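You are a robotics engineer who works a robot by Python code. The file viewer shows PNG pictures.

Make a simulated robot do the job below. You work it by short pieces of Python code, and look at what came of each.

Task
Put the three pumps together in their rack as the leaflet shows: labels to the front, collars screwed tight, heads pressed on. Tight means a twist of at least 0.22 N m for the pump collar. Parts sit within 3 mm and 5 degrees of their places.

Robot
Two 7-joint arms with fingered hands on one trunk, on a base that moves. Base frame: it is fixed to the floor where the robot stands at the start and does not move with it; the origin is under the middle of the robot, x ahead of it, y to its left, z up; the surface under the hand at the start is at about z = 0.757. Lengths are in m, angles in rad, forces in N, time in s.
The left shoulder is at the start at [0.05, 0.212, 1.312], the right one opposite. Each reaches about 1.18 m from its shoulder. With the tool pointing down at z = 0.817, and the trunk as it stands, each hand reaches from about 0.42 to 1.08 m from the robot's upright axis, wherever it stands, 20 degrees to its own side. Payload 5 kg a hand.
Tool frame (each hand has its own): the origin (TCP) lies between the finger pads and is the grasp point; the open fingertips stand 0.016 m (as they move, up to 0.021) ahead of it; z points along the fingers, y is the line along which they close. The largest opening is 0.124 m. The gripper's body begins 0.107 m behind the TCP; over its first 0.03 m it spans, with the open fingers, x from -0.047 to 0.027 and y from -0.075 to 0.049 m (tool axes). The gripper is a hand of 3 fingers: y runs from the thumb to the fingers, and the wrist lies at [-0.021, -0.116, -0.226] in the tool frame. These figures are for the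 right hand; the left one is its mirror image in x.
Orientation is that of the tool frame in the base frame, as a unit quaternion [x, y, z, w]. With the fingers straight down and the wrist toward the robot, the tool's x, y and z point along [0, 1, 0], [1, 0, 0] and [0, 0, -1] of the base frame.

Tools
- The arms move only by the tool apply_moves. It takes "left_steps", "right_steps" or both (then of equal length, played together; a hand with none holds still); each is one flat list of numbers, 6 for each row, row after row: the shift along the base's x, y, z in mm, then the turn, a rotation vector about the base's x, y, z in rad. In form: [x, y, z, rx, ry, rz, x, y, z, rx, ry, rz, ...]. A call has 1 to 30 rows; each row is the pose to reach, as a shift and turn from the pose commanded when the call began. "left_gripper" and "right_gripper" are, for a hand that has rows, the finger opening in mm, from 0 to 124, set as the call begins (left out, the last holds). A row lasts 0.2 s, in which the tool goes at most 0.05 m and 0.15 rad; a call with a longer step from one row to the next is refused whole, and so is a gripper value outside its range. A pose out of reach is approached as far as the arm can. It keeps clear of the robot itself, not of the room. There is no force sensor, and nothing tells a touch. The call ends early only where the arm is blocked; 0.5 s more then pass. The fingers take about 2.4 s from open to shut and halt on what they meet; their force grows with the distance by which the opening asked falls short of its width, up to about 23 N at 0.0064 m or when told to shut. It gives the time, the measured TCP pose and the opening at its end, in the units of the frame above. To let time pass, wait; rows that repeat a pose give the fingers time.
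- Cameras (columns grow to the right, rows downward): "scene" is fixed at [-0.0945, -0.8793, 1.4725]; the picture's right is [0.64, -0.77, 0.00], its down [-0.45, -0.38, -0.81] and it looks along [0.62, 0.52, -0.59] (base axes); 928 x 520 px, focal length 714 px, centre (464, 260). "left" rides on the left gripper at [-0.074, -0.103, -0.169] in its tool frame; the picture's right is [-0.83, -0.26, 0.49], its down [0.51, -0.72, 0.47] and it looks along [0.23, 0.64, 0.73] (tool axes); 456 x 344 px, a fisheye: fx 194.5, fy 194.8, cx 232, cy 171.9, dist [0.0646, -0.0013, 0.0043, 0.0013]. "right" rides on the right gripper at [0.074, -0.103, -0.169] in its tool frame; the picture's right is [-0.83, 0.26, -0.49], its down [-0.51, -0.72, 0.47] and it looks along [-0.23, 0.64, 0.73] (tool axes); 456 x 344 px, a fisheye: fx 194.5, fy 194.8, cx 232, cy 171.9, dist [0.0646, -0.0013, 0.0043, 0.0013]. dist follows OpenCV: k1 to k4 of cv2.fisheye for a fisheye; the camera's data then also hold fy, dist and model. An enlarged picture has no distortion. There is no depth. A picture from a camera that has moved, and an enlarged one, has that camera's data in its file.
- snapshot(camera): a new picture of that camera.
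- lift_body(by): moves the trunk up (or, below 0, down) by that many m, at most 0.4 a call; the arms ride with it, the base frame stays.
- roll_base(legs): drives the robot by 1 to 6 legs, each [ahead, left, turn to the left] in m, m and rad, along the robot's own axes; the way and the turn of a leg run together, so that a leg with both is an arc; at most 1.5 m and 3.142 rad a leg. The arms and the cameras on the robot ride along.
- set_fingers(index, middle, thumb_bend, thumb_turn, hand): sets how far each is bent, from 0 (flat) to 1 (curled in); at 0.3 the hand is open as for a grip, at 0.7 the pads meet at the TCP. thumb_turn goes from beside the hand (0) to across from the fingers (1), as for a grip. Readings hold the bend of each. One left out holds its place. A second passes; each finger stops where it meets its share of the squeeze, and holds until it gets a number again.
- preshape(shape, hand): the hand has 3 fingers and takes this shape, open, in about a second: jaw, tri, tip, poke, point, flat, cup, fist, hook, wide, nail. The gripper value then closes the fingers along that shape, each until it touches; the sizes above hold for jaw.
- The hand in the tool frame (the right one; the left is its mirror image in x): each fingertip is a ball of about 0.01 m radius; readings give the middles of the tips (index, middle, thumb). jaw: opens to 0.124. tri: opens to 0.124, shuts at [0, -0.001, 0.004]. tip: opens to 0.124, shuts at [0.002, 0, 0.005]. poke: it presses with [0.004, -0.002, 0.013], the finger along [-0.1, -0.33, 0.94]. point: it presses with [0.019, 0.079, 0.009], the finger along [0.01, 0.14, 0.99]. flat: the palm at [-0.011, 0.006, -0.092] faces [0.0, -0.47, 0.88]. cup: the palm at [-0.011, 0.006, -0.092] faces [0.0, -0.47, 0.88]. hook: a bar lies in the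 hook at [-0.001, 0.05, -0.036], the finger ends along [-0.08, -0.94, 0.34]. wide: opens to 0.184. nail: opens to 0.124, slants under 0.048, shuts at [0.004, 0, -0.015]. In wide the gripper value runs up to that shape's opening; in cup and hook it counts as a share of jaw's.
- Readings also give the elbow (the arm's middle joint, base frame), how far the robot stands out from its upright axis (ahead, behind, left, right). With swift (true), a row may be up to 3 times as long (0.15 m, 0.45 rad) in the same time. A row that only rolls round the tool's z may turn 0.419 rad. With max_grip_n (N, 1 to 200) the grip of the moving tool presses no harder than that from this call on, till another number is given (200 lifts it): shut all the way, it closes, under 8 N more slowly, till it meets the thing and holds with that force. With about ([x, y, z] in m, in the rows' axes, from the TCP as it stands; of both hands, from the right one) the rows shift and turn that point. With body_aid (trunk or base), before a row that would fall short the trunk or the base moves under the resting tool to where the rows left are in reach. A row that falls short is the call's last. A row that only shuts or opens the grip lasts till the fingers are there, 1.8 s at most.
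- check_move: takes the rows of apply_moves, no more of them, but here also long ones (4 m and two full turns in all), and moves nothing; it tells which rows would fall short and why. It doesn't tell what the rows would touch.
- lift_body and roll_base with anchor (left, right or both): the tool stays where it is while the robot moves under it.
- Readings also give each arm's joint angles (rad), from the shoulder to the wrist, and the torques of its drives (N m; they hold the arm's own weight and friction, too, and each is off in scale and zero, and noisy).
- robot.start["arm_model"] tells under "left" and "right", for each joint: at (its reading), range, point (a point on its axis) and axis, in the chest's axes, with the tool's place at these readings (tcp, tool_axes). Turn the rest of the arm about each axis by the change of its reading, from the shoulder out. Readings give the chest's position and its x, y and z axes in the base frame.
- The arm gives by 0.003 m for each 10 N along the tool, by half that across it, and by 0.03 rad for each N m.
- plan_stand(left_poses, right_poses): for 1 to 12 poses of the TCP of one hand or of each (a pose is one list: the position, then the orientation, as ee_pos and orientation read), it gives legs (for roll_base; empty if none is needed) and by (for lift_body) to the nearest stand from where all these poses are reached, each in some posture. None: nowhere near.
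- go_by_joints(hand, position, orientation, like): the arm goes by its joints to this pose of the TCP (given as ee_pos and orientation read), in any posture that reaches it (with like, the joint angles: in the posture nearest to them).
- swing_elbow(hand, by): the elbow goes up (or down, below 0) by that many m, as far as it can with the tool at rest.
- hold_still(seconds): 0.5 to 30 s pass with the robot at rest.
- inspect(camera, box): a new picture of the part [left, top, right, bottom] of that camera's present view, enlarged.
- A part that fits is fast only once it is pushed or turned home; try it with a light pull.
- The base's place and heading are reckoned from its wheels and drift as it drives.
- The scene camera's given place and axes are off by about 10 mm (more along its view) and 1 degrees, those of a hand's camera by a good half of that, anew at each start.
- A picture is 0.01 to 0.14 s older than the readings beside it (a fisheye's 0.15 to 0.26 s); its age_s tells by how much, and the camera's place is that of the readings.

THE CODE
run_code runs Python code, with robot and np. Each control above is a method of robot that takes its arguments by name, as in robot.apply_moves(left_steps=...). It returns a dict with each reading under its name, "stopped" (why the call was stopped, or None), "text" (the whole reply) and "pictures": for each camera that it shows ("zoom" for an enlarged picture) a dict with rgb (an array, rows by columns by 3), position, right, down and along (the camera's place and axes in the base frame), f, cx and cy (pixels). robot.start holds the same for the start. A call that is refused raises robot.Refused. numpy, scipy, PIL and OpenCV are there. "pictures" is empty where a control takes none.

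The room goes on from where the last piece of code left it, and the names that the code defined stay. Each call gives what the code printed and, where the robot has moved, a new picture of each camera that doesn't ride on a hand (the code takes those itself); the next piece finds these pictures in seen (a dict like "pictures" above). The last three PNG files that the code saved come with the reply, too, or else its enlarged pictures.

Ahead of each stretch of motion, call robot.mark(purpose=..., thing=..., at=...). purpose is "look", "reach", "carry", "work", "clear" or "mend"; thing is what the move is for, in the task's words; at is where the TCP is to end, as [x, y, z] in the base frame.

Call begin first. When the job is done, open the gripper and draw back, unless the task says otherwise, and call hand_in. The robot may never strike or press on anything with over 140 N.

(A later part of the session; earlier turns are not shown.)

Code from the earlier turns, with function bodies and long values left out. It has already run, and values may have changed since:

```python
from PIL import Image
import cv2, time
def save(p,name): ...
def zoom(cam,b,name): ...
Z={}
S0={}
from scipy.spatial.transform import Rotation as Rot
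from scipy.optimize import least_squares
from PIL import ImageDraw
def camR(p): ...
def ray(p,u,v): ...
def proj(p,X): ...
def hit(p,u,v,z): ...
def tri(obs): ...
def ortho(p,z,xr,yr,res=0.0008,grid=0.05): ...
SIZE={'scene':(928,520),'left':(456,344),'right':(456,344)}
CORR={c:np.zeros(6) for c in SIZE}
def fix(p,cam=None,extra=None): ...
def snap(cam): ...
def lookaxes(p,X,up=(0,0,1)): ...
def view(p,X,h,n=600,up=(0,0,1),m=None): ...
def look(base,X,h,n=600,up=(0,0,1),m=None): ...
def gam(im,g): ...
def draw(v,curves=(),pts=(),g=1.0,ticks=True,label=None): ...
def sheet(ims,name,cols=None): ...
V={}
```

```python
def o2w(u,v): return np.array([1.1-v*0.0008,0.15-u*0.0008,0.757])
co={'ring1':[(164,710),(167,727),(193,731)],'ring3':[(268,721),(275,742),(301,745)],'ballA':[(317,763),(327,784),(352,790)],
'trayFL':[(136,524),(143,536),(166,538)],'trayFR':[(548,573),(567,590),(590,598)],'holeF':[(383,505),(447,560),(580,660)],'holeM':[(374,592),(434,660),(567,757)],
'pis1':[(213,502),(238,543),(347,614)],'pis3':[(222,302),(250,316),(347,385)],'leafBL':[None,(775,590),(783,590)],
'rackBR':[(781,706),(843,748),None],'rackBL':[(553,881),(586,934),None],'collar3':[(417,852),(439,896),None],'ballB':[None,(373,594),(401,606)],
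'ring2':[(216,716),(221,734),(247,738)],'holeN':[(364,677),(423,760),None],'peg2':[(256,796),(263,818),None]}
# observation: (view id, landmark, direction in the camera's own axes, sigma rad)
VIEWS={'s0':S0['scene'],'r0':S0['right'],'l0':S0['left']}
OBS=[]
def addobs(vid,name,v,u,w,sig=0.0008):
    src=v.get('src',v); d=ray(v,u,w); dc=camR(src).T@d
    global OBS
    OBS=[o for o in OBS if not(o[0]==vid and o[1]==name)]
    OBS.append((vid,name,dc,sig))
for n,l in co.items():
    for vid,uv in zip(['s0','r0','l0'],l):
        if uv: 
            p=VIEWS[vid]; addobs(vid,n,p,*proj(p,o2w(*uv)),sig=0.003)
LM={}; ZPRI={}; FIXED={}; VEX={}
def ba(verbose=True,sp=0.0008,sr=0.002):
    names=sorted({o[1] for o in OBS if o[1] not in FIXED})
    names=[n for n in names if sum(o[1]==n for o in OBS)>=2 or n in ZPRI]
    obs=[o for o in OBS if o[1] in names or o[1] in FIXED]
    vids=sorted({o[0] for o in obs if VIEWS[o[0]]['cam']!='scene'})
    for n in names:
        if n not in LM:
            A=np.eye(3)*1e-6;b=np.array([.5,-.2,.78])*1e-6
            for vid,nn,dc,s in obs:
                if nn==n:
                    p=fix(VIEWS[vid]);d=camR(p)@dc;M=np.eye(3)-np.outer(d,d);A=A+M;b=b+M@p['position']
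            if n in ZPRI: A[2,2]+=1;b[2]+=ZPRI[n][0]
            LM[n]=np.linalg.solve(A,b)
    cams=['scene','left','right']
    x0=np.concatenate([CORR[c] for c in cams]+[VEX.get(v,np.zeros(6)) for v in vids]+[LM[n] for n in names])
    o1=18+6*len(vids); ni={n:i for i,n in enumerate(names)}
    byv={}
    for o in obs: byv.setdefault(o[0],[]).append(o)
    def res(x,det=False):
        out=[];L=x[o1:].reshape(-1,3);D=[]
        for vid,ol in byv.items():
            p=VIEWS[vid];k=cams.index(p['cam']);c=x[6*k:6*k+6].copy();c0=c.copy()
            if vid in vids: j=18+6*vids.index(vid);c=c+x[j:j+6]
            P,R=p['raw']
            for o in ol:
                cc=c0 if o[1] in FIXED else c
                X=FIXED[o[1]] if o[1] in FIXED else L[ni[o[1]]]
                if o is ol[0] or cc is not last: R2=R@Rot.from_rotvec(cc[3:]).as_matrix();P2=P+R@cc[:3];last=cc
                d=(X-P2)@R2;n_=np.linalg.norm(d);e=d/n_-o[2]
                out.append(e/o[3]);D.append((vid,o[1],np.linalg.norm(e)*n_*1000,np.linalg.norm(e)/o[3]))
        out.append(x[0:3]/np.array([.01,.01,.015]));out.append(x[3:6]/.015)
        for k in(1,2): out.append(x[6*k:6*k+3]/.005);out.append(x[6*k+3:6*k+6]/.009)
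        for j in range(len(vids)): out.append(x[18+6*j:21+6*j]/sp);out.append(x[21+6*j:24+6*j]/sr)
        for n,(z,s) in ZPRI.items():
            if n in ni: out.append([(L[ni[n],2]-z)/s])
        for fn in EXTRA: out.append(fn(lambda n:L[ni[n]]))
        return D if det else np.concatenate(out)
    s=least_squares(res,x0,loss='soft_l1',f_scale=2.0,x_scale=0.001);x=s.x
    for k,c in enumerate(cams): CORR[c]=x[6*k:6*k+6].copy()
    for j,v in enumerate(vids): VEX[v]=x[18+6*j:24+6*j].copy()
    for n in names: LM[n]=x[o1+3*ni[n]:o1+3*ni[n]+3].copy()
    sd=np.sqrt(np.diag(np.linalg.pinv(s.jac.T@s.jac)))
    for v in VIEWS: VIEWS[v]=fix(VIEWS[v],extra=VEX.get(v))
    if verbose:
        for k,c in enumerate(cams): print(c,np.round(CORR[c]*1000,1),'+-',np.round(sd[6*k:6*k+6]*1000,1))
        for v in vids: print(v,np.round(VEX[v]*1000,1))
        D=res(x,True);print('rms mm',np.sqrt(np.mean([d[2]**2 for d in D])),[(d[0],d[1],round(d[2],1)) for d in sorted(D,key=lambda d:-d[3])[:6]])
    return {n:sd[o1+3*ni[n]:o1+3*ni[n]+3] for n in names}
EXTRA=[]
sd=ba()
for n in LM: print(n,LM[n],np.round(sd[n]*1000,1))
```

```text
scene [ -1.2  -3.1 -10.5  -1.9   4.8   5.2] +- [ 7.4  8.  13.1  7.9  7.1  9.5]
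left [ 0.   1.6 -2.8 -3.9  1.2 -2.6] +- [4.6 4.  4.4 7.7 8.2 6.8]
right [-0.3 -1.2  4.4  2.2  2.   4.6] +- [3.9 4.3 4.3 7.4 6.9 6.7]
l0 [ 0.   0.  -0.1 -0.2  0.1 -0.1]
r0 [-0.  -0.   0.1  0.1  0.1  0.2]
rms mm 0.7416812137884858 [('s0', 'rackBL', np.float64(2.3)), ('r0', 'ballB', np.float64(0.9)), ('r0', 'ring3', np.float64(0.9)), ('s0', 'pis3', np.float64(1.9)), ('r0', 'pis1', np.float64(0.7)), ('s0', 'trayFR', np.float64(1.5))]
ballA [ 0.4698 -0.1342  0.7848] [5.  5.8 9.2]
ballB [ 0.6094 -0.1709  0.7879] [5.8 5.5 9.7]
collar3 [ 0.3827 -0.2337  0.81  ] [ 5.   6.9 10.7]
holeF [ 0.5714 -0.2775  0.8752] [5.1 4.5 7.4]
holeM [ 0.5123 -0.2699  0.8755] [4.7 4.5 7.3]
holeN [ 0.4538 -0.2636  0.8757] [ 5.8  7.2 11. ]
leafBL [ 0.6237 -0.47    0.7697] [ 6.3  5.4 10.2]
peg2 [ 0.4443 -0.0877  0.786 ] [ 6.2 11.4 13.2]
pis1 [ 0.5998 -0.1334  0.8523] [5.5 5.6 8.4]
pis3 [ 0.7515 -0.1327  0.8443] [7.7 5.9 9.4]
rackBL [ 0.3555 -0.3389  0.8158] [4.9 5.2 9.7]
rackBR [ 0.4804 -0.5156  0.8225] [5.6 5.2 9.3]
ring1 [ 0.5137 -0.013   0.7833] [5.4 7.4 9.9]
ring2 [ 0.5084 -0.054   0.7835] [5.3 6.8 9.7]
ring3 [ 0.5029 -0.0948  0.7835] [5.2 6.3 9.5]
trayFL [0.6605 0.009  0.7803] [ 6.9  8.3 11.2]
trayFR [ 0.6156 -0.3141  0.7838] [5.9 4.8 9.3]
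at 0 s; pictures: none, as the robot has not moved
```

```python
CROPS={}
def crops(vid,names,fn,h=0.02,n=240,cols=5,g=0.8,P=None):
    ims=[]
    for nm in names:
        X=(P or {}).get(nm, LM.get(nm))
        try:
            v=look(VIEWS[vid],X,h,n)
        except Exception as e:
            print(nm,e); ims.append(Image.new('RGB',(n,n))); continue
        # the virtual view is built on the shared correction; aim it with this view's own correction
        src=fix(v['src'],extra=VEX.get(vid)); v=view(src,X,h,n)
        CROPS[(vid,nm)]=v
        im=draw(v,g=g,label=nm); d=ImageDraw.Draw(im)
        c=n/2-.5
        for a,b in[(4,9),(-9,-4)]:
            d.line([c+a,c,c+b,c],fill=(255,0,0)); d.line([c,c+a,c,c+b],fill=(255,0,0))
        d.rectangle([0,0,n-1,n-1],outline=(0,0,0))
        ims.append(im)
    sheet(ims,fn,cols); CROPS[('sheet',vid)]=(names,n,cols)
def pick(vid,dct,sig=None):
    names,n,cols=CROPS[('sheet',vid)]
    for nm,(u,w) in dct.items():
        k=names.index(nm); u-= (k%cols)*n; w-=(k//cols)*n
        assert 0<=u<=n and 0<=w<=n,nm
        v=CROPS[(vid,nm)]
        addobs(vid,nm,v,u+.5,w+.5,sig or (0.0004 if v['cam']=='scene' else 0.0008))
P0={'pegB1':hit(VIEWS['s0'],266,317,0.79),'pegB3':hit(VIEWS['s0'],297,347,0.79),'ballC':hit(VIEWS['s0'],311,364,0.785),'leafTL':tri([(VIEWS['s0'],635,129),(VIEWS['r0'],754/3,214/3),(VIEWS['l0'],1283/3,166/3)])[0],
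 'trayNR':hit(VIEWS['s0'],298,376,0.783),'trayNL':hit(VIEWS['s0'],190,271,0.783),'capW':tri([(VIEWS['r0'],332/3,76/3),(VIEWS['l0'],737/3,565/3)])[0],
 'capV':tri([(VIEWS['r0'],492/3,228/3),(VIEWS['l0'],1014/3,454/3)])[0]}
print(P0)
nm=['ring1','ring2','ring3','ballA','ballB','holeF','holeM','holeN','pis1','pis3','trayFL','trayFR','leafBL','leafTL','peg2','collar3','pegB3','ballC','trayNR','capW']
crops('s0',nm,'z0.png',P=P0);crops('r0',nm,'z1.png',P=P0);crops('l0',nm,'z2.png',P=P0)
```

```text
{'pegB1': array([ 0.3316, -0.1476,  0.79  ]), 'pegB3': array([ 0.3187, -0.2332,  0.79  ]), 'ballC': array([ 0.3119, -0.2699,  0.785 ]), 'leafTL': array([ 0.7696, -0.4828,  1.0332]), 'trayNR': array([ 0.2867, -0.2721,  0.783 ]), 'trayNL': array([0.3295, 0.0469, 0.783 ]), 'capW': array([ 0.8018, -0.0713,  0.9363]), 'capV': array([ 0.8079, -0.2832,  0.8679])}
collar3 the op, or a key or number that it needs
pegB3 363 is not a number from 0 to 344
ballC 356 is not a number from 0 to 344
trayNR 366 is not a number from 0 to 344
at 0 s; pictures: z0.png, z1.png, z2.png
```

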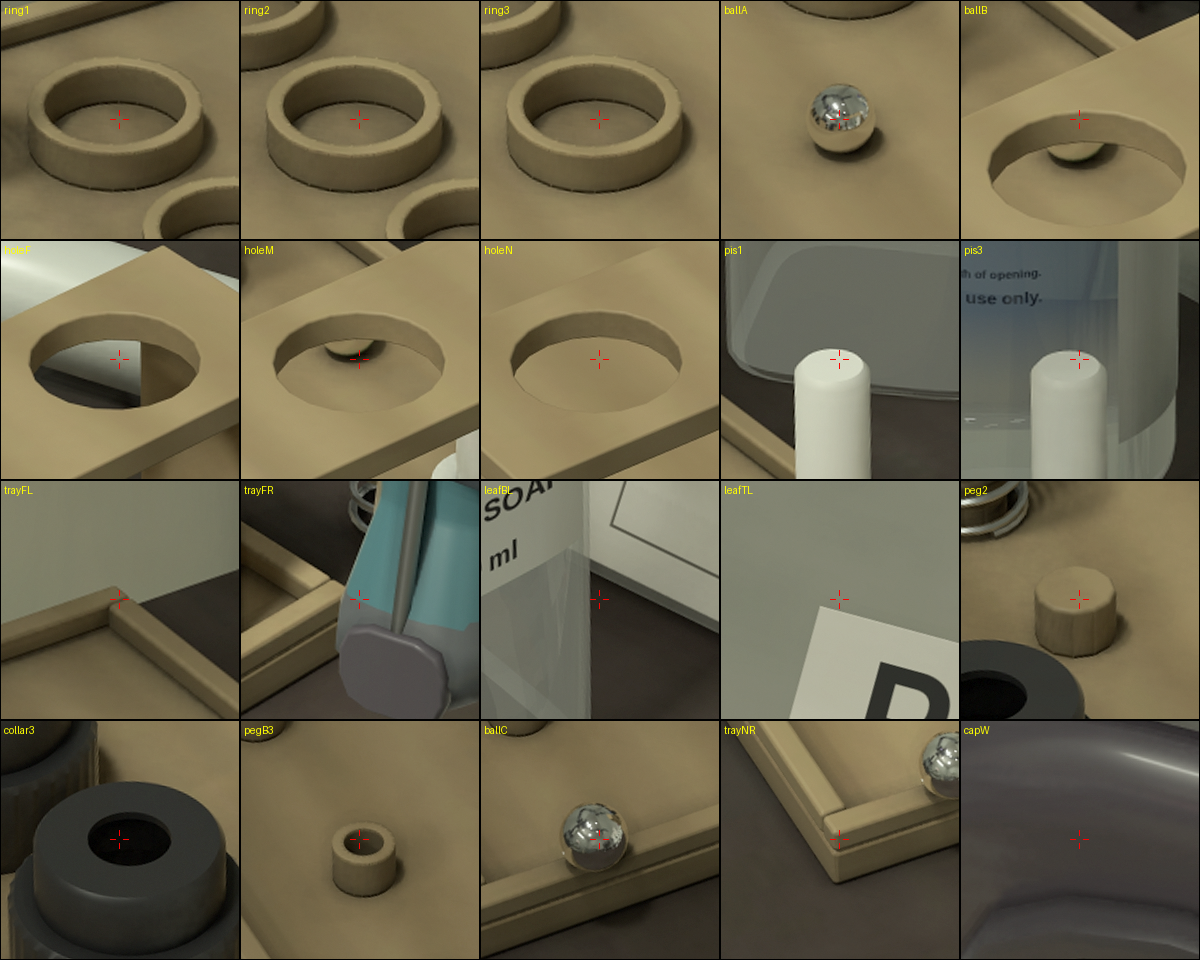

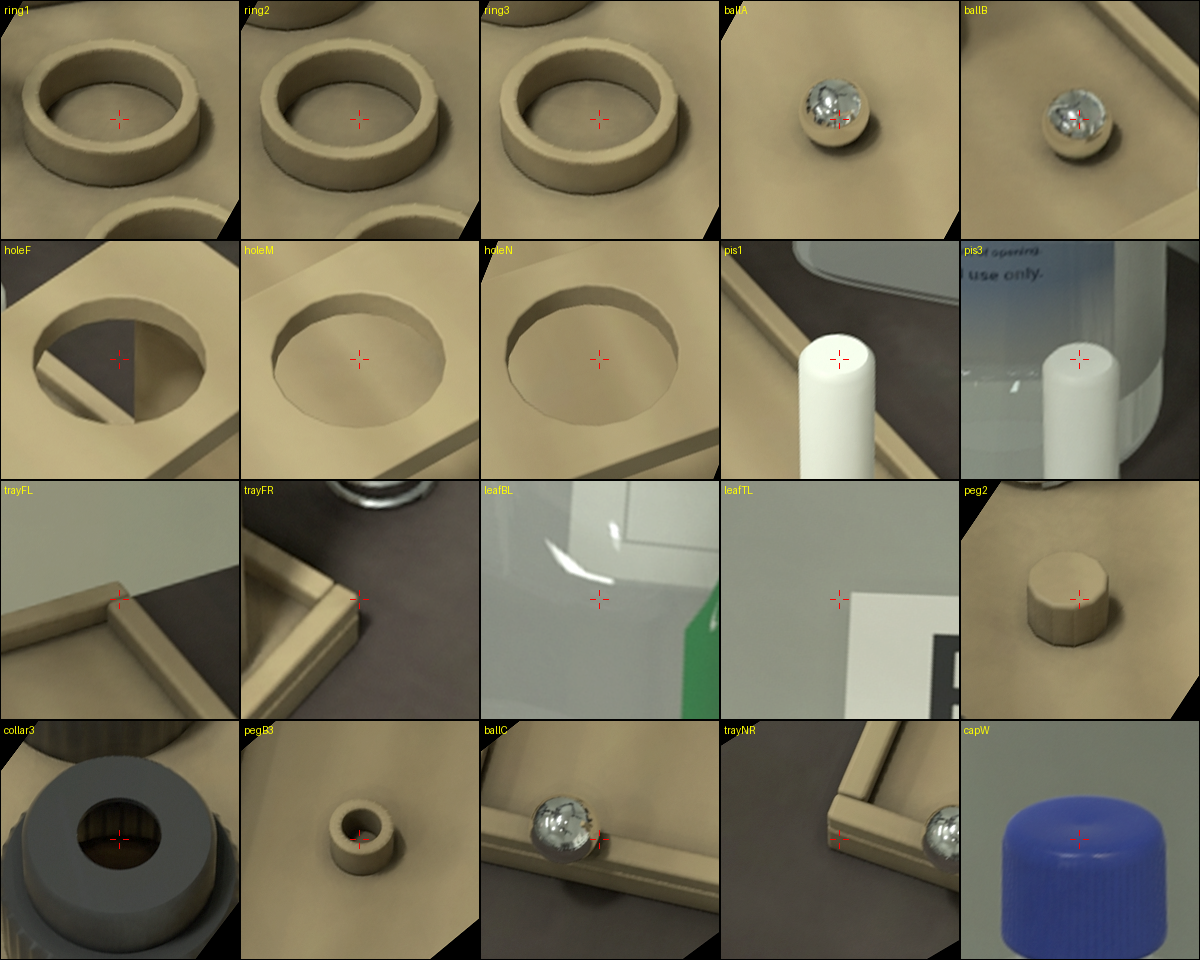

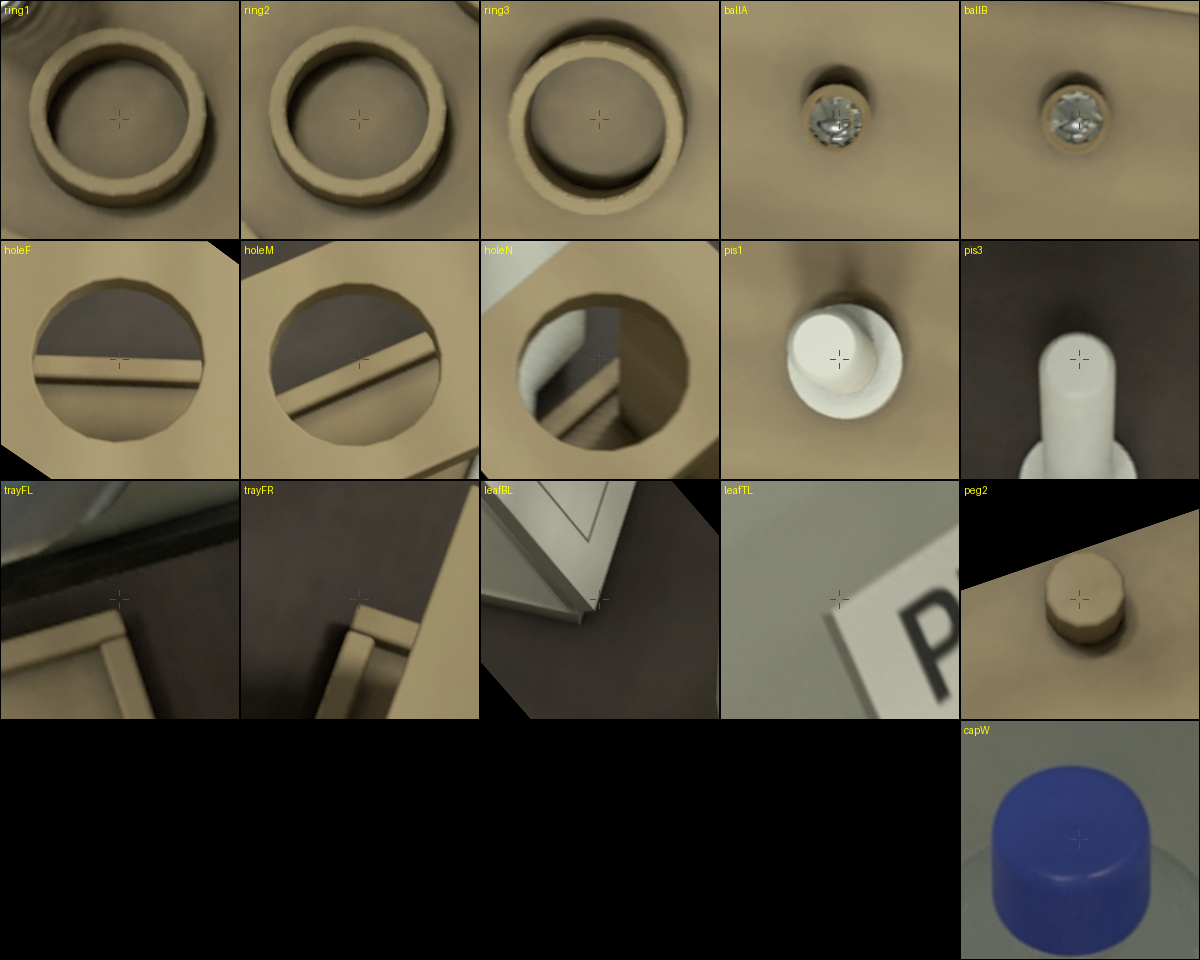

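```python
OBS=[]
pick('s0',{'ring1':(115.5,105),'ring2':(354.5,105.5),'ring3':(594.5,105),'ballA':(840.5,118.5),'holeF':(114.5,361),'holeM':(359,362.5),'holeN':(596,362),'pis1':(833,365),'pis3':(1069,365.5),'trayFL':(115,585),'leafTL':(820,605),'leafBL':(611,525),'peg2':(1075.5,590),'collar3':(129.5,839),'pegB3':(364,842.5),'ballC':(594.5,836.5),'trayNR':(836,884)})
pick('r0',{'ring1':(110.5,96),'ring2':(349.5,97.5),'ring3':(589.5,100),'ballA':(834,113),'ballB':(1077,123.5),'holeF':(119.5,361),'holeM':(358.5,360),'holeN':(591.5,355),'pis1':(837,356),'pis3':(1080.5,360),'trayFL':(121,580),'trayFR':(358,597),'leafBL':(625,541),'leafTL':(851,592),'peg2':(1068,579.5),'collar3':(119,833.5),'pegB3':(362,824.5),'ballC':(565.5,829.5),'trayNR':(828,848),'capW':(1084,826)})
pick('l0',{'ring1':(117.5,111.5),'ring2':(357.5,111.5),'ring3':(596,128),'ballA':(836.5,118.5),'ballB':(1075.5,118.5),'holeF':(119,360),'holeM':(355,364),'holeN':(603,371.5),'pis1':(824,346),'pis3':(1077.5,364),'trayFL':(120,608),'trayFR':(359,603),'leafBL':(588,542),'leafTL':(832,612),'peg2':(1085.5,590.5),'capW':(1072,826)})
for k in ['rackBL','rackBR']: LM.pop(k)
ZPRI['trayNR']=(0.757,0.003)
EXTRA=[lambda L:[(L('ballA')[2]-L('ballB')[2])/.0003,(L('ballA')[2]-L('ballC')[2])/.0003,(L('ring1')[2]-L('ring3')[2])/.0003,(L('trayFL')[2]-L('trayFR')[2])/.0005,(L('holeF')[2]-L('holeN')[2])/.0003]]
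sd=ba()
for n in LM: print(n,LM[n],np.round(sd[n]*1000,1))
def circ(C,r,ax=(0,0,1),n=48):
    ax=np.array(ax,float);ax/=np.linalg.norm(ax);a=np.cross(ax,[1,0,0] if abs(ax[0])<.9 else [0,1,0]);a/=np.linalg.norm(a);b=np.cross(ax,a)
    t=np.linspace(0,2*np.pi,n+1)[:,None];return np.array(C)+r*(np.cos(t)*a+np.sin(t)*b)
def sph(v,C,r): return circ(C,r,np.array(C)-v['position'])
def tips(r,h): return np.array(r[h+'_ee_pos'])+Rot.from_quat(r[h+'_orientation']).apply(r[h+'_fingertips'])
st=robot.start; ims=[]
for vid,h in [('r0','right'),('l0','left'),('s0','right')]:
    T=tips(st,h)
    for X in [(T[0]+T[1])/2,T[2]]:
        v=look(VIEWS[vid],X,0.035,400); ims.append(draw(v,[sph(v,t,.01) for t in T],g=.6,label=vid))
sheet([ims[i] for i in(0,2,4,1,3,5)],'z0.png',3)
```

```text
scene [ -0.9   2.1 -29.7  -2.5   7.5  10.5] +- [5.5 3.6 9.7 2.9 4.8 4.3]
left [-2.1  1.7 -1.1  0.5 -3.9 -2.4] +- [4.5 3.8 3.6 4.6 5.2 4.9]
right [-1.6  1.4 10.5  4.7  0.9  5. ] +- [3.7 3.5 4.3 4.2 4.2 4.7]
l0 [-0.1  0.  -0.   0.  -0.2 -0.1]
r0 [-0.   0.   0.2  0.2  0.   0.2]
rms mm 0.18736852412411603 [('s0', 'ballC', np.float64(0.7)), ('r0', 'ballC', np.float64(0.4)), ('s0', 'ballA', np.float64(0.4)), ('s0', 'holeN', np.float64(0.3)), ('l0', 'ballA', np.float64(0.3)), ('r0', 'ballA', np.float64(0.3))]
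ballA [ 0.4725 -0.1299  0.7754] [4.3 4.5 3.1]
ballB [ 0.6149 -0.1669  0.7755] [4.5 4.4 3.1]
collar3 [ 0.3856 -0.23    0.7983] [4.3 4.1 3.1]
holeF [ 0.5754 -0.2766  0.8662] [4.1 3.9 2.7]
holeM [ 0.5159 -0.2686  0.8662] [4.1 3.9 2.7]
holeN [ 0.4564 -0.2607  0.8661] [4.1 3.9 2.7]
leafBL [ 0.6315 -0.4749  0.7727] [4.4 4.2 3.3]
peg2 [ 0.446  -0.0814  0.7781] [4.4 4.7 3.1]
pis1 [ 0.6069 -0.1267  0.8404] [4.4 4.5 2.9]
pis3 [ 0.7597 -0.1283  0.8338] [5.  4.7 3.2]
ring1 [ 0.5166 -0.0065  0.7771] [4.6 5.1 3.1]
ring2 [ 0.5111 -0.0481  0.777 ] [4.5 4.9 3.2]
ring3 [ 0.5052 -0.0899  0.7771] [4.4 4.6 3.1]
trayFL [0.6657 0.0135 0.7747] [5.  5.5 3.3]
trayFR [ 0.6207 -0.3127  0.7746] [4.3 4.1 3.3]
ballC [ 0.3083 -0.2679  0.7756] [4.5 4.  3.1]
capW [ 0.8147 -0.0631  0.9276] [5.4 5.1 3.1]
leafTL [ 0.7775 -0.4856  1.0265] [4.7 4.4 3. ]
pegB3 [ 0.3207 -0.2258  0.7744] [4.5 4.1 3.1]
trayNR [ 0.2853 -0.2667  0.7588] [4.7 4.  3. ]
at 0 s; pictures: z0.png
```

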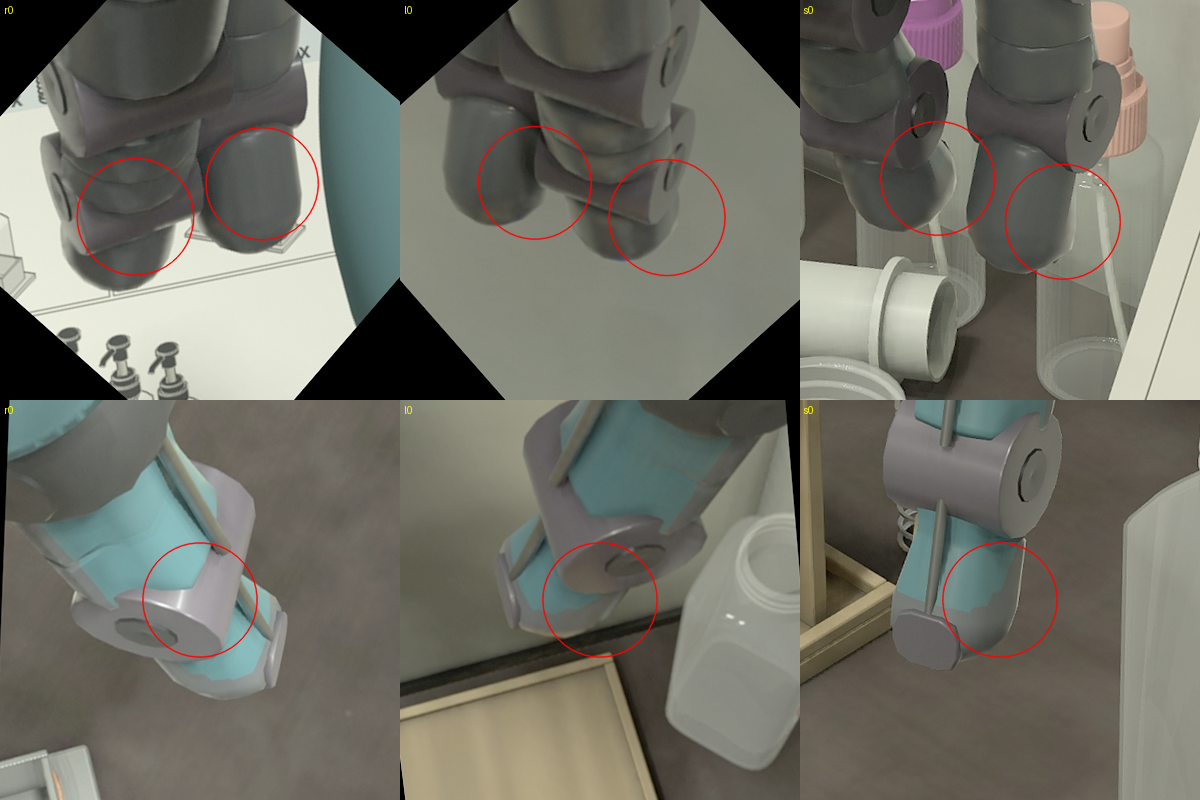

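```python
r=robot.snapshot(camera='left'); print(r['text']); print(r.keys())
print(st['pictures'].keys())
for h in ['left','right']:
    p=robot.snapshot(camera=h)['pictures'][h]
    R=Rot.from_quat(st[h+'_orientation']).as_matrix()
    print(h,(p['position']-np.array(st[h+'_ee_pos']))@R,'\n',(R.T@camR(p)).T)
print([m for m in dir(robot) if not m.startswith('_')])
```

```text
taken
dict_keys(['stopped', 'text', 'taken', 'pictures'])
dict_keys(['scene', 'right', 'left'])
left [-0.072  -0.1019 -0.1676] 
 [[-0.8305 -0.26    0.4927]
 [ 0.5058 -0.7224  0.4714]
 [ 0.2334  0.6407  0.7314]]
right [ 0.073  -0.1035 -0.1684] 
 [[-0.8307  0.2603 -0.492 ]
 [-0.506  -0.7216  0.4726]
 [-0.232   0.6415  0.7312]]
['Refused', 'start']
at 0 s; pictures: none, as the robot has not moved
```

```python
MOUNT={'right':np.array([0.074,-0.103,-0.169]),'left':np.array([-0.074,-0.103,-0.169])}
def orth(M): U,_,Vt=np.linalg.svd(M); return U@Vt
MR={'right':orth(np.array([[-0.8307,0.2603,-0.492],[-0.506,-0.7216,0.4726],[-0.232,0.6415,0.7312]]).T)}
MR['left']=orth(np.array([[-0.8307,-0.2603,0.492],[0.506,-0.7216,0.4726],[0.232,0.6415,0.7312]]).T)
def tool_from_cam(p):
    P,R=p['raw'];h=p['cam'];Rt=R@MR[h].T;return P-Rt@MOUNT[h],Rt
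picks={'r0':[(117,236),(250.5,202),(222,643)],'l0':[(623,206),(494.5,174),(555,581)],'s0':[(898,178),(1021,221),(958,603)]}
for k,(vid,h) in enumerate([('r0','right'),('l0','left'),('s0','right')]):
    T=tips(st,h)
    Pt,Rt=tool_from_cam(VIEWS['r0' if h=='right' else 'l0'])
    vs=[look(VIEWS[vid],X,0.035,400) for X in [(T[0]+T[1])/2,T[2]]]
    # the sheets were aimed with the view's correction but rendered with the shared one: same call, same picture
    for j in range(3):
        u,w=picks[vid][j]; v=vs[j//2]
        nm=f'tip_{vid}_{j}'; FIXED[nm]=Pt+Rt@np.array(st[h+'_fingertips'][j])
        addobs(vid,nm,v,u-400*k+.5,w-400*(j//2)+.5,sig=0.004 if vid!='s0' else 0.0018)
sd=ba()
for n in LM: print(n,LM[n],np.round(sd[n]*1000,1))
```

```text
scene [  8.5   1.7 -29.1  -5.2   5.8   9.1] +- [2.7 2.4 2.8 2.6 2.9 2.8]
left [ 0.3 -3.2  5.7 -4.4  1.3 -4.8] +- [1.  1.  1.3 3.8 3.7 3.1]
right [ 4.3  1.4 17.5  3.  -0.4  0.8] +- [0.9 0.9 1.1 3.4 3.4 2.8]
l0 [ 0.2 -0.2 -0.4  0.1 -0.1 -0.6]
r0 [-0.5 -0.4 -0.   0.7 -0.3  0.7]
rms mm 0.35979525301913967 [('s0', 'ballC', np.float64(0.9)), ('r0', 'tip_r0_2', np.float64(1.1)), ('l0', 'tip_l0_2', np.float64(1.0)), ('r0', 'ballC', np.float64(0.5)), ('l0', 'tip_l0_0', np.float64(1.1)), ('s0', 'ballA', np.float64(0.5))]
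ballA [ 0.4767 -0.1355  0.7719] [1.4 1.3 1.7]
ballB [ 0.6193 -0.1723  0.7719] [1.5 1.3 1.8]
collar3 [ 0.39   -0.2359  0.7951] [1.3 1.4 1.8]
holeF [ 0.5804 -0.2819  0.8628] [1.1 0.9 1.3]
holeM [ 0.5208 -0.2741  0.8627] [1.1 0.9 1.4]
holeN [ 0.4612 -0.2663  0.8627] [1.1 1.  1.3]
leafBL [ 0.6366 -0.4807  0.7696] [1.4 1.1 1.8]
peg2 [ 0.4501 -0.087   0.7745] [1.4 1.4 1.8]
pis1 [ 0.6115 -0.1318  0.8365] [1.3 1.2 1.6]
pis3 [ 0.7641 -0.1333  0.8298] [1.8 1.4 2. ]
ring1 [ 0.5206 -0.012   0.7734] [1.5 1.6 1.9]
ring2 [ 0.5151 -0.0536  0.7733] [1.5 1.5 1.9]
ring3 [ 0.5094 -0.0954  0.7734] [1.4 1.4 1.9]
trayFL [0.6694 0.0079 0.7711] [1.8 1.9 2. ]
trayFR [ 0.6255 -0.3183  0.771 ] [1.4 1.1 1.9]
ballC [ 0.3126 -0.2739  0.7722] [1.3 1.3 1.7]
capW [ 0.819  -0.0678  0.9235] [2.1 1.6 2. ]
leafTL [ 0.7843 -0.4904  1.0228] [1.3 1.1 1.3]
pegB3 [ 0.325  -0.2319  0.7713] [1.3 1.4 1.9]
trayNR [ 0.2895 -0.2731  0.7561] [1.4 1.3 1.7]
at 0 s; pictures: 085_zoom.png, 086_zoom.png, 087_zoom.png
```

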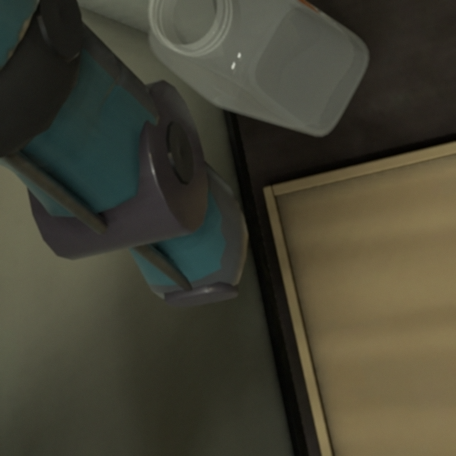

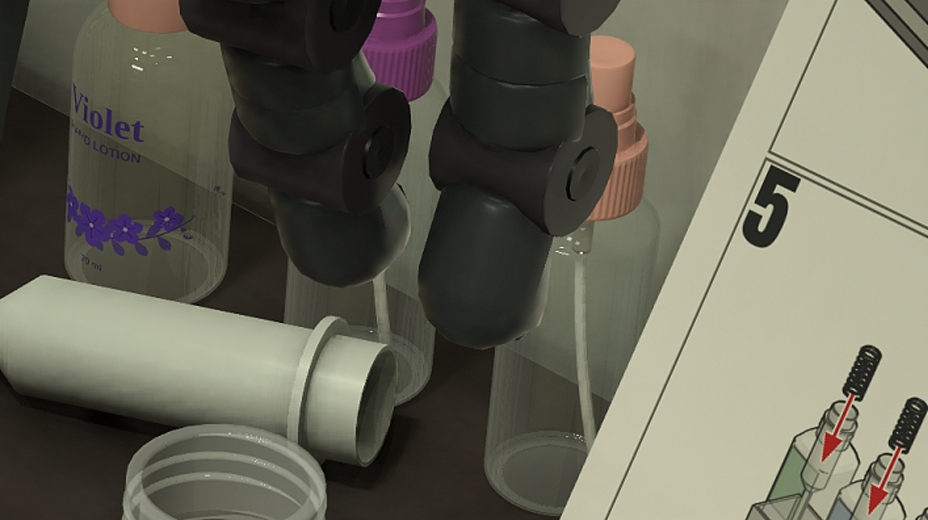

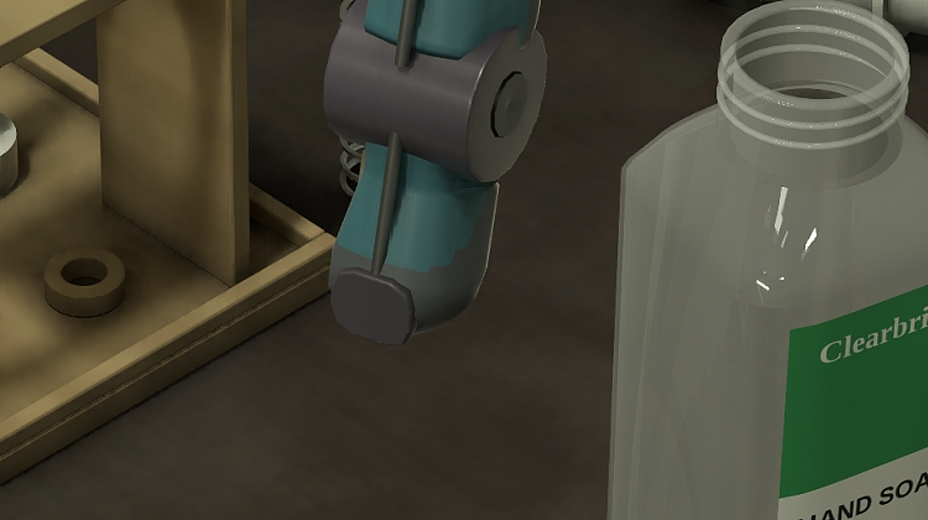

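```python
def refit(v,vid=None):
    # the same picture, with the latest camera correction
    src=v.get('src',v); s2=fix(src,extra=VEX.get(vid)); 
    if 'src' not in v: return s2
    D=camR(s2)@camR(src).T; q=dict(v); q['src']=s2; q['position']=s2['position']
    for k in('right','down','along'): q[k]=D@v[k]
    return q
a=refit(V['s_rack'],'s0'); b=refit(V['r_rack'],'r0')
pa=[(157,172),(411,183),(383,367),(118,354),(458,185),(715,196),(700,382),(435,370),(762,198),(1021,210),(1022,397),(752,385)]
pb=[(119,581),(349,410),(519,640),None,(393,376),(619,211),(790,436),(562,604),(661,178),(881,14),(1058,231),(832,398)]
for x,y in zip(pa,pb):
    if y: print(tri([(a,x[0]+.5,x[1]+.5),(b,y[0]+.5,y[1]+.5)]))
def rackpts(q):
    cx,cy,yaw,pitch,w,z=q; f=np.array([np.cos(yaw),np.sin(yaw),0]); s=np.array([-f[1],f[0],0])  # f: front, s: toward the lotion end
    out=[]
    for i in(-1,0,1):
        c=np.array([cx,cy,z])+i*pitch*s
        out+=[c-w/2*f-w/2*s,c-w/2*f+w/2*s,c+w/2*f+w/2*s,c+w/2*f-w/2*s]
    return np.array(out)
def rr(q):
    P=rackpts(q); o=list((proj(a,P)-np.array(pa)-.5).ravel())
    for X,y in zip(P,pb):
        if y: o+=list(proj(b,X)-np.array(y)-.5)
    return o
s=least_squares(rr,[.39,-.46,-2.5,.078,.065,.8]); RACK=s.x; print(RACK,np.degrees(RACK[2]),np.round(s.fun,1))
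print('floor',hit(a,1052,552,0.763),tri([(a,1052,552),(b,1090,288)]),tri([(a,1050,282),(b,861,4)]))
ims=[]
B0={'soap':[0.585,-0.46],'lotion':[0.715,-0.025],'shampoo':[0.785,-0.205]}
for nm,vids in [('soap',['s0','r0']),('lotion',['s0','r0','l0']),('shampoo',['s0','r0','l0'])]:
    for vid in vids:
        v=refit(look(VIEWS[vid],B0[nm]+[0.835],0.06,400,m=620),vid); V[(nm,vid)]=v
sheet([draw(V[('soap',k)],g=.8) for k in['s0','r0']],'z0.png')
sheet([draw(V[('lotion',k)],g=.8) for k in['s0','r0','l0']],'z1.png')
sheet([draw(V[('shampoo',k)],g=.8) for k in['s0','r0','l0']],'z2.png')
```

```text
(array([ 0.3563, -0.3474,  0.8062]), [np.float64(0.1), np.float64(0.1)])
(array([ 0.3958, -0.3999,  0.8063]), [np.float64(0.0), np.float64(0.0)])
(array([ 0.3428, -0.4398,  0.8075]), [np.float64(0.3), np.float64(0.3)])
(array([ 0.4035, -0.4097,  0.8061]), [np.float64(0.4), np.float64(0.4)])
(array([ 0.4425, -0.4626,  0.8067]), [np.float64(0.0), np.float64(0.0)])
(array([ 0.3892, -0.5017,  0.8075]), [np.float64(0.1), np.float64(0.1)])
(array([ 0.351 , -0.4495,  0.8066]), [np.float64(0.2), np.float64(0.2)])
(array([ 0.4501, -0.4723,  0.8066]), [np.float64(0.3), np.float64(0.3)])
(array([ 0.4899, -0.5247,  0.806 ]), [np.float64(0.1), np.float64(0.1)])
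(array([ 0.4366, -0.564 ,  0.8069]), [np.float64(0.0), np.float64(0.0)])
(array([ 0.3979, -0.5113,  0.8061]), [np.float64(0.2), np.float64(0.2)])
[ 0.3966 -0.4558 -2.498   0.078   0.0655  0.8067] -143.12516269210698 [ 0.9 -0.9  0.  -0.7  0.8  0.6  0.6  1.2  1.3 -0.5 -0.5 -0.2  1.9  0.4 -0.5 -0.1  1.2 -0.1 -0.6 -0.7  0.6  0.4  0.9 -0.2 -0.2  0.   0.1  0.4 -2.7
 -1.  -0.6  2.3 -1.   0.1  0.1 -3.6 -1.6  1.7 -0.5  1.7  0.6  1.9  0.2 -0.8  1.3  1.9]
floor [ 0.4341 -0.5791  0.763 ] (array([ 0.4318, -0.5806,  0.7662]), [np.float64(0.1), np.float64(0.1)]) (array([ 0.5083, -0.5244,  0.7658]), [np.float64(0.2), np.float64(0.2)])
at 0 s; pictures: z0.png, z1.png, z2.png
```

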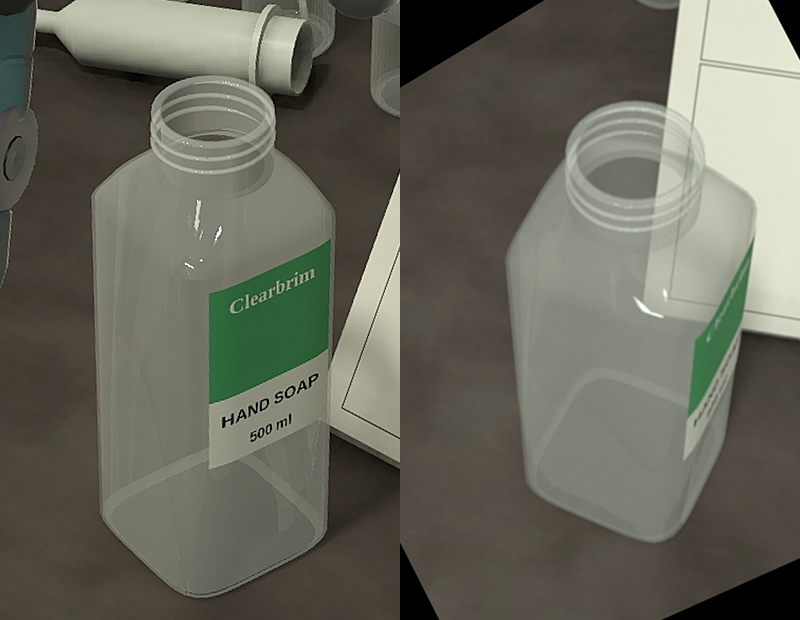

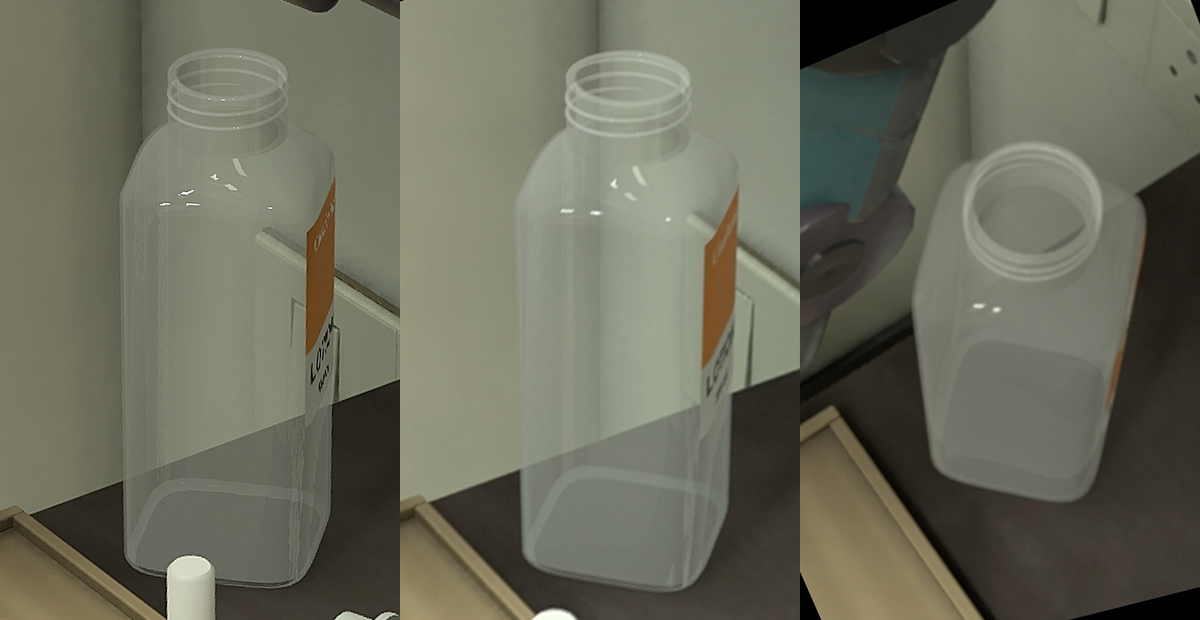

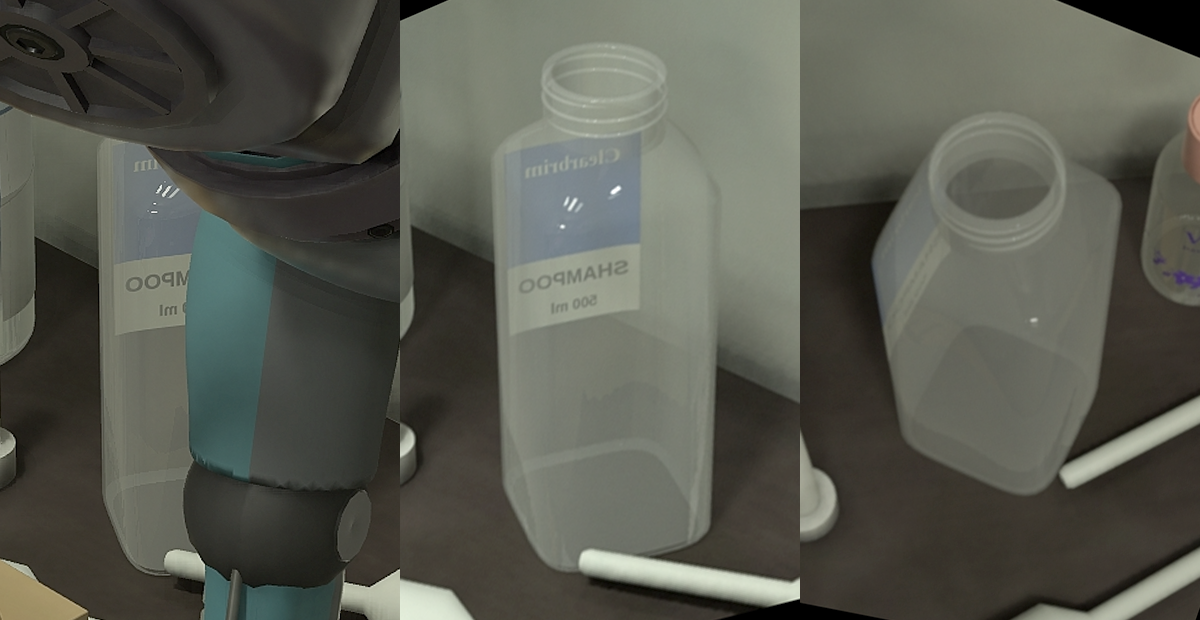

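```python
T=lambda nm,*o: tri([(V[(nm,vid)],u+.5,w+.5) for vid,u,w in o])
print('soap top',T('soap',('s0',213,109),('r0',236.5,150)))
l=[T('soap',('s0',209,292),('r0',294,333)),T('soap',('s0',330,239),('r0',353,238)),T('soap',('s0',209,468),('r0',283,462))];print(l)
print('lotion top',T('lotion',('s0',228,74),('r0',228.5,78.5),('l0',234.5,202.5)))
print('sh top',T('shampoo',('r0',204,74),('l0',198,165.5)))
zt=l[0][0][2]
def ang(d): return np.degrees(np.arctan2(d[1],d[0]))
print('soap',ang(l[1][0]-l[0][0])-90)
for nm,vid,p1,p2 in [('lotion','s0',(308,229),(335,177)),('lotion','r0',(305,245),(339,185)),('shampoo','r0',(241,131),(105,155))]:
    A=hit(V[(nm,vid)],*p1,zt);B=hit(V[(nm,vid)],*p2,zt);print(nm,A,B,np.linalg.norm(A-B),ang(B-A)-90)
def rsq(c,yaw,w,r,z):
    o=[]
    for k in range(4):
        a0=yaw+np.pi/4+k*np.pi/2; cc=np.array(c[:2])+(w/2-r)*np.sqrt(2)*np.array([np.cos(a0),np.sin(a0)])
        for t in np.linspace(-np.pi/4,np.pi/4,7): o.append([cc[0]+r*np.cos(a0+t),cc[1]+r*np.sin(a0+t),z])
    return np.array(o+o[:1])
```

```text
soap top (array([ 0.5789, -0.4687,  0.9158]), [np.float64(0.4), np.float64(0.4)])
[(array([ 0.5506, -0.4859,  0.8761]), [np.float64(0.8), np.float64(0.8)]), (array([ 0.586 , -0.5023,  0.8765]), [np.float64(2.0), np.float64(2.0)]), (array([ 0.5484, -0.4865,  0.8113]), [np.float64(0.1), np.float64(0.1)])]
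lotion top (array([ 0.7167, -0.0356,  0.9161]), [np.float64(0.3), np.float64(0.4), np.float64(0.5)])
sh top (array([ 0.7869, -0.2052,  0.915 ]), [np.float64(0.6), np.float64(0.6)])
soap -114.89437439335754
lotion [ 0.7198 -0.0657  0.8761] [ 0.7491 -0.0473  0.8761] 0.03456210747366901 -57.79993119537019
lotion [ 0.7176 -0.0672  0.8761] [ 0.7489 -0.0472  0.8761] 0.0370838946976359 -57.446485170938764
shampoo [ 0.8232 -0.1956  0.8761] [ 0.7897 -0.1683  0.8761] 0.04319468022232245 50.85237614377348
at 0 s; pictures: none, as the robot has not moved
```

```python
BOT={'soap':[0.5789,-0.4687,-116.],'lotion':[0.7167,-0.0356,-57.6],'shampoo':[0.7869,-0.2052,52.]}
ZT=0.7565
def botcurves(b,z0=ZT,w=0.057):
    c=b[:2];y=np.radians(b[2])
    return [(rsq(c,y,w,0.009,z0+.001),(255,0,0)),(rsq(c,y,w,0.009,z0+0.122),(255,0,0)),(circ([*c,z0+0.159],0.0175),(0,255,0)),(circ([*c,z0+0.137],0.017),(0,255,0))]
sheet([draw(V[('soap',k)],botcurves(BOT['soap']),g=.8) for k in['s0','r0']],'z0.png')
sheet([draw(V[('lotion',k)],botcurves(BOT['lotion']),g=.8) for k in['s0','r0','l0']],'z1.png')
sheet([draw(V[('shampoo',k)],botcurves(BOT['shampoo']),g=.8) for k in['s0','r0','l0']],'z2.png')
```

```text
at 0 s; pictures: z0.png, z1.png, z2.png
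```

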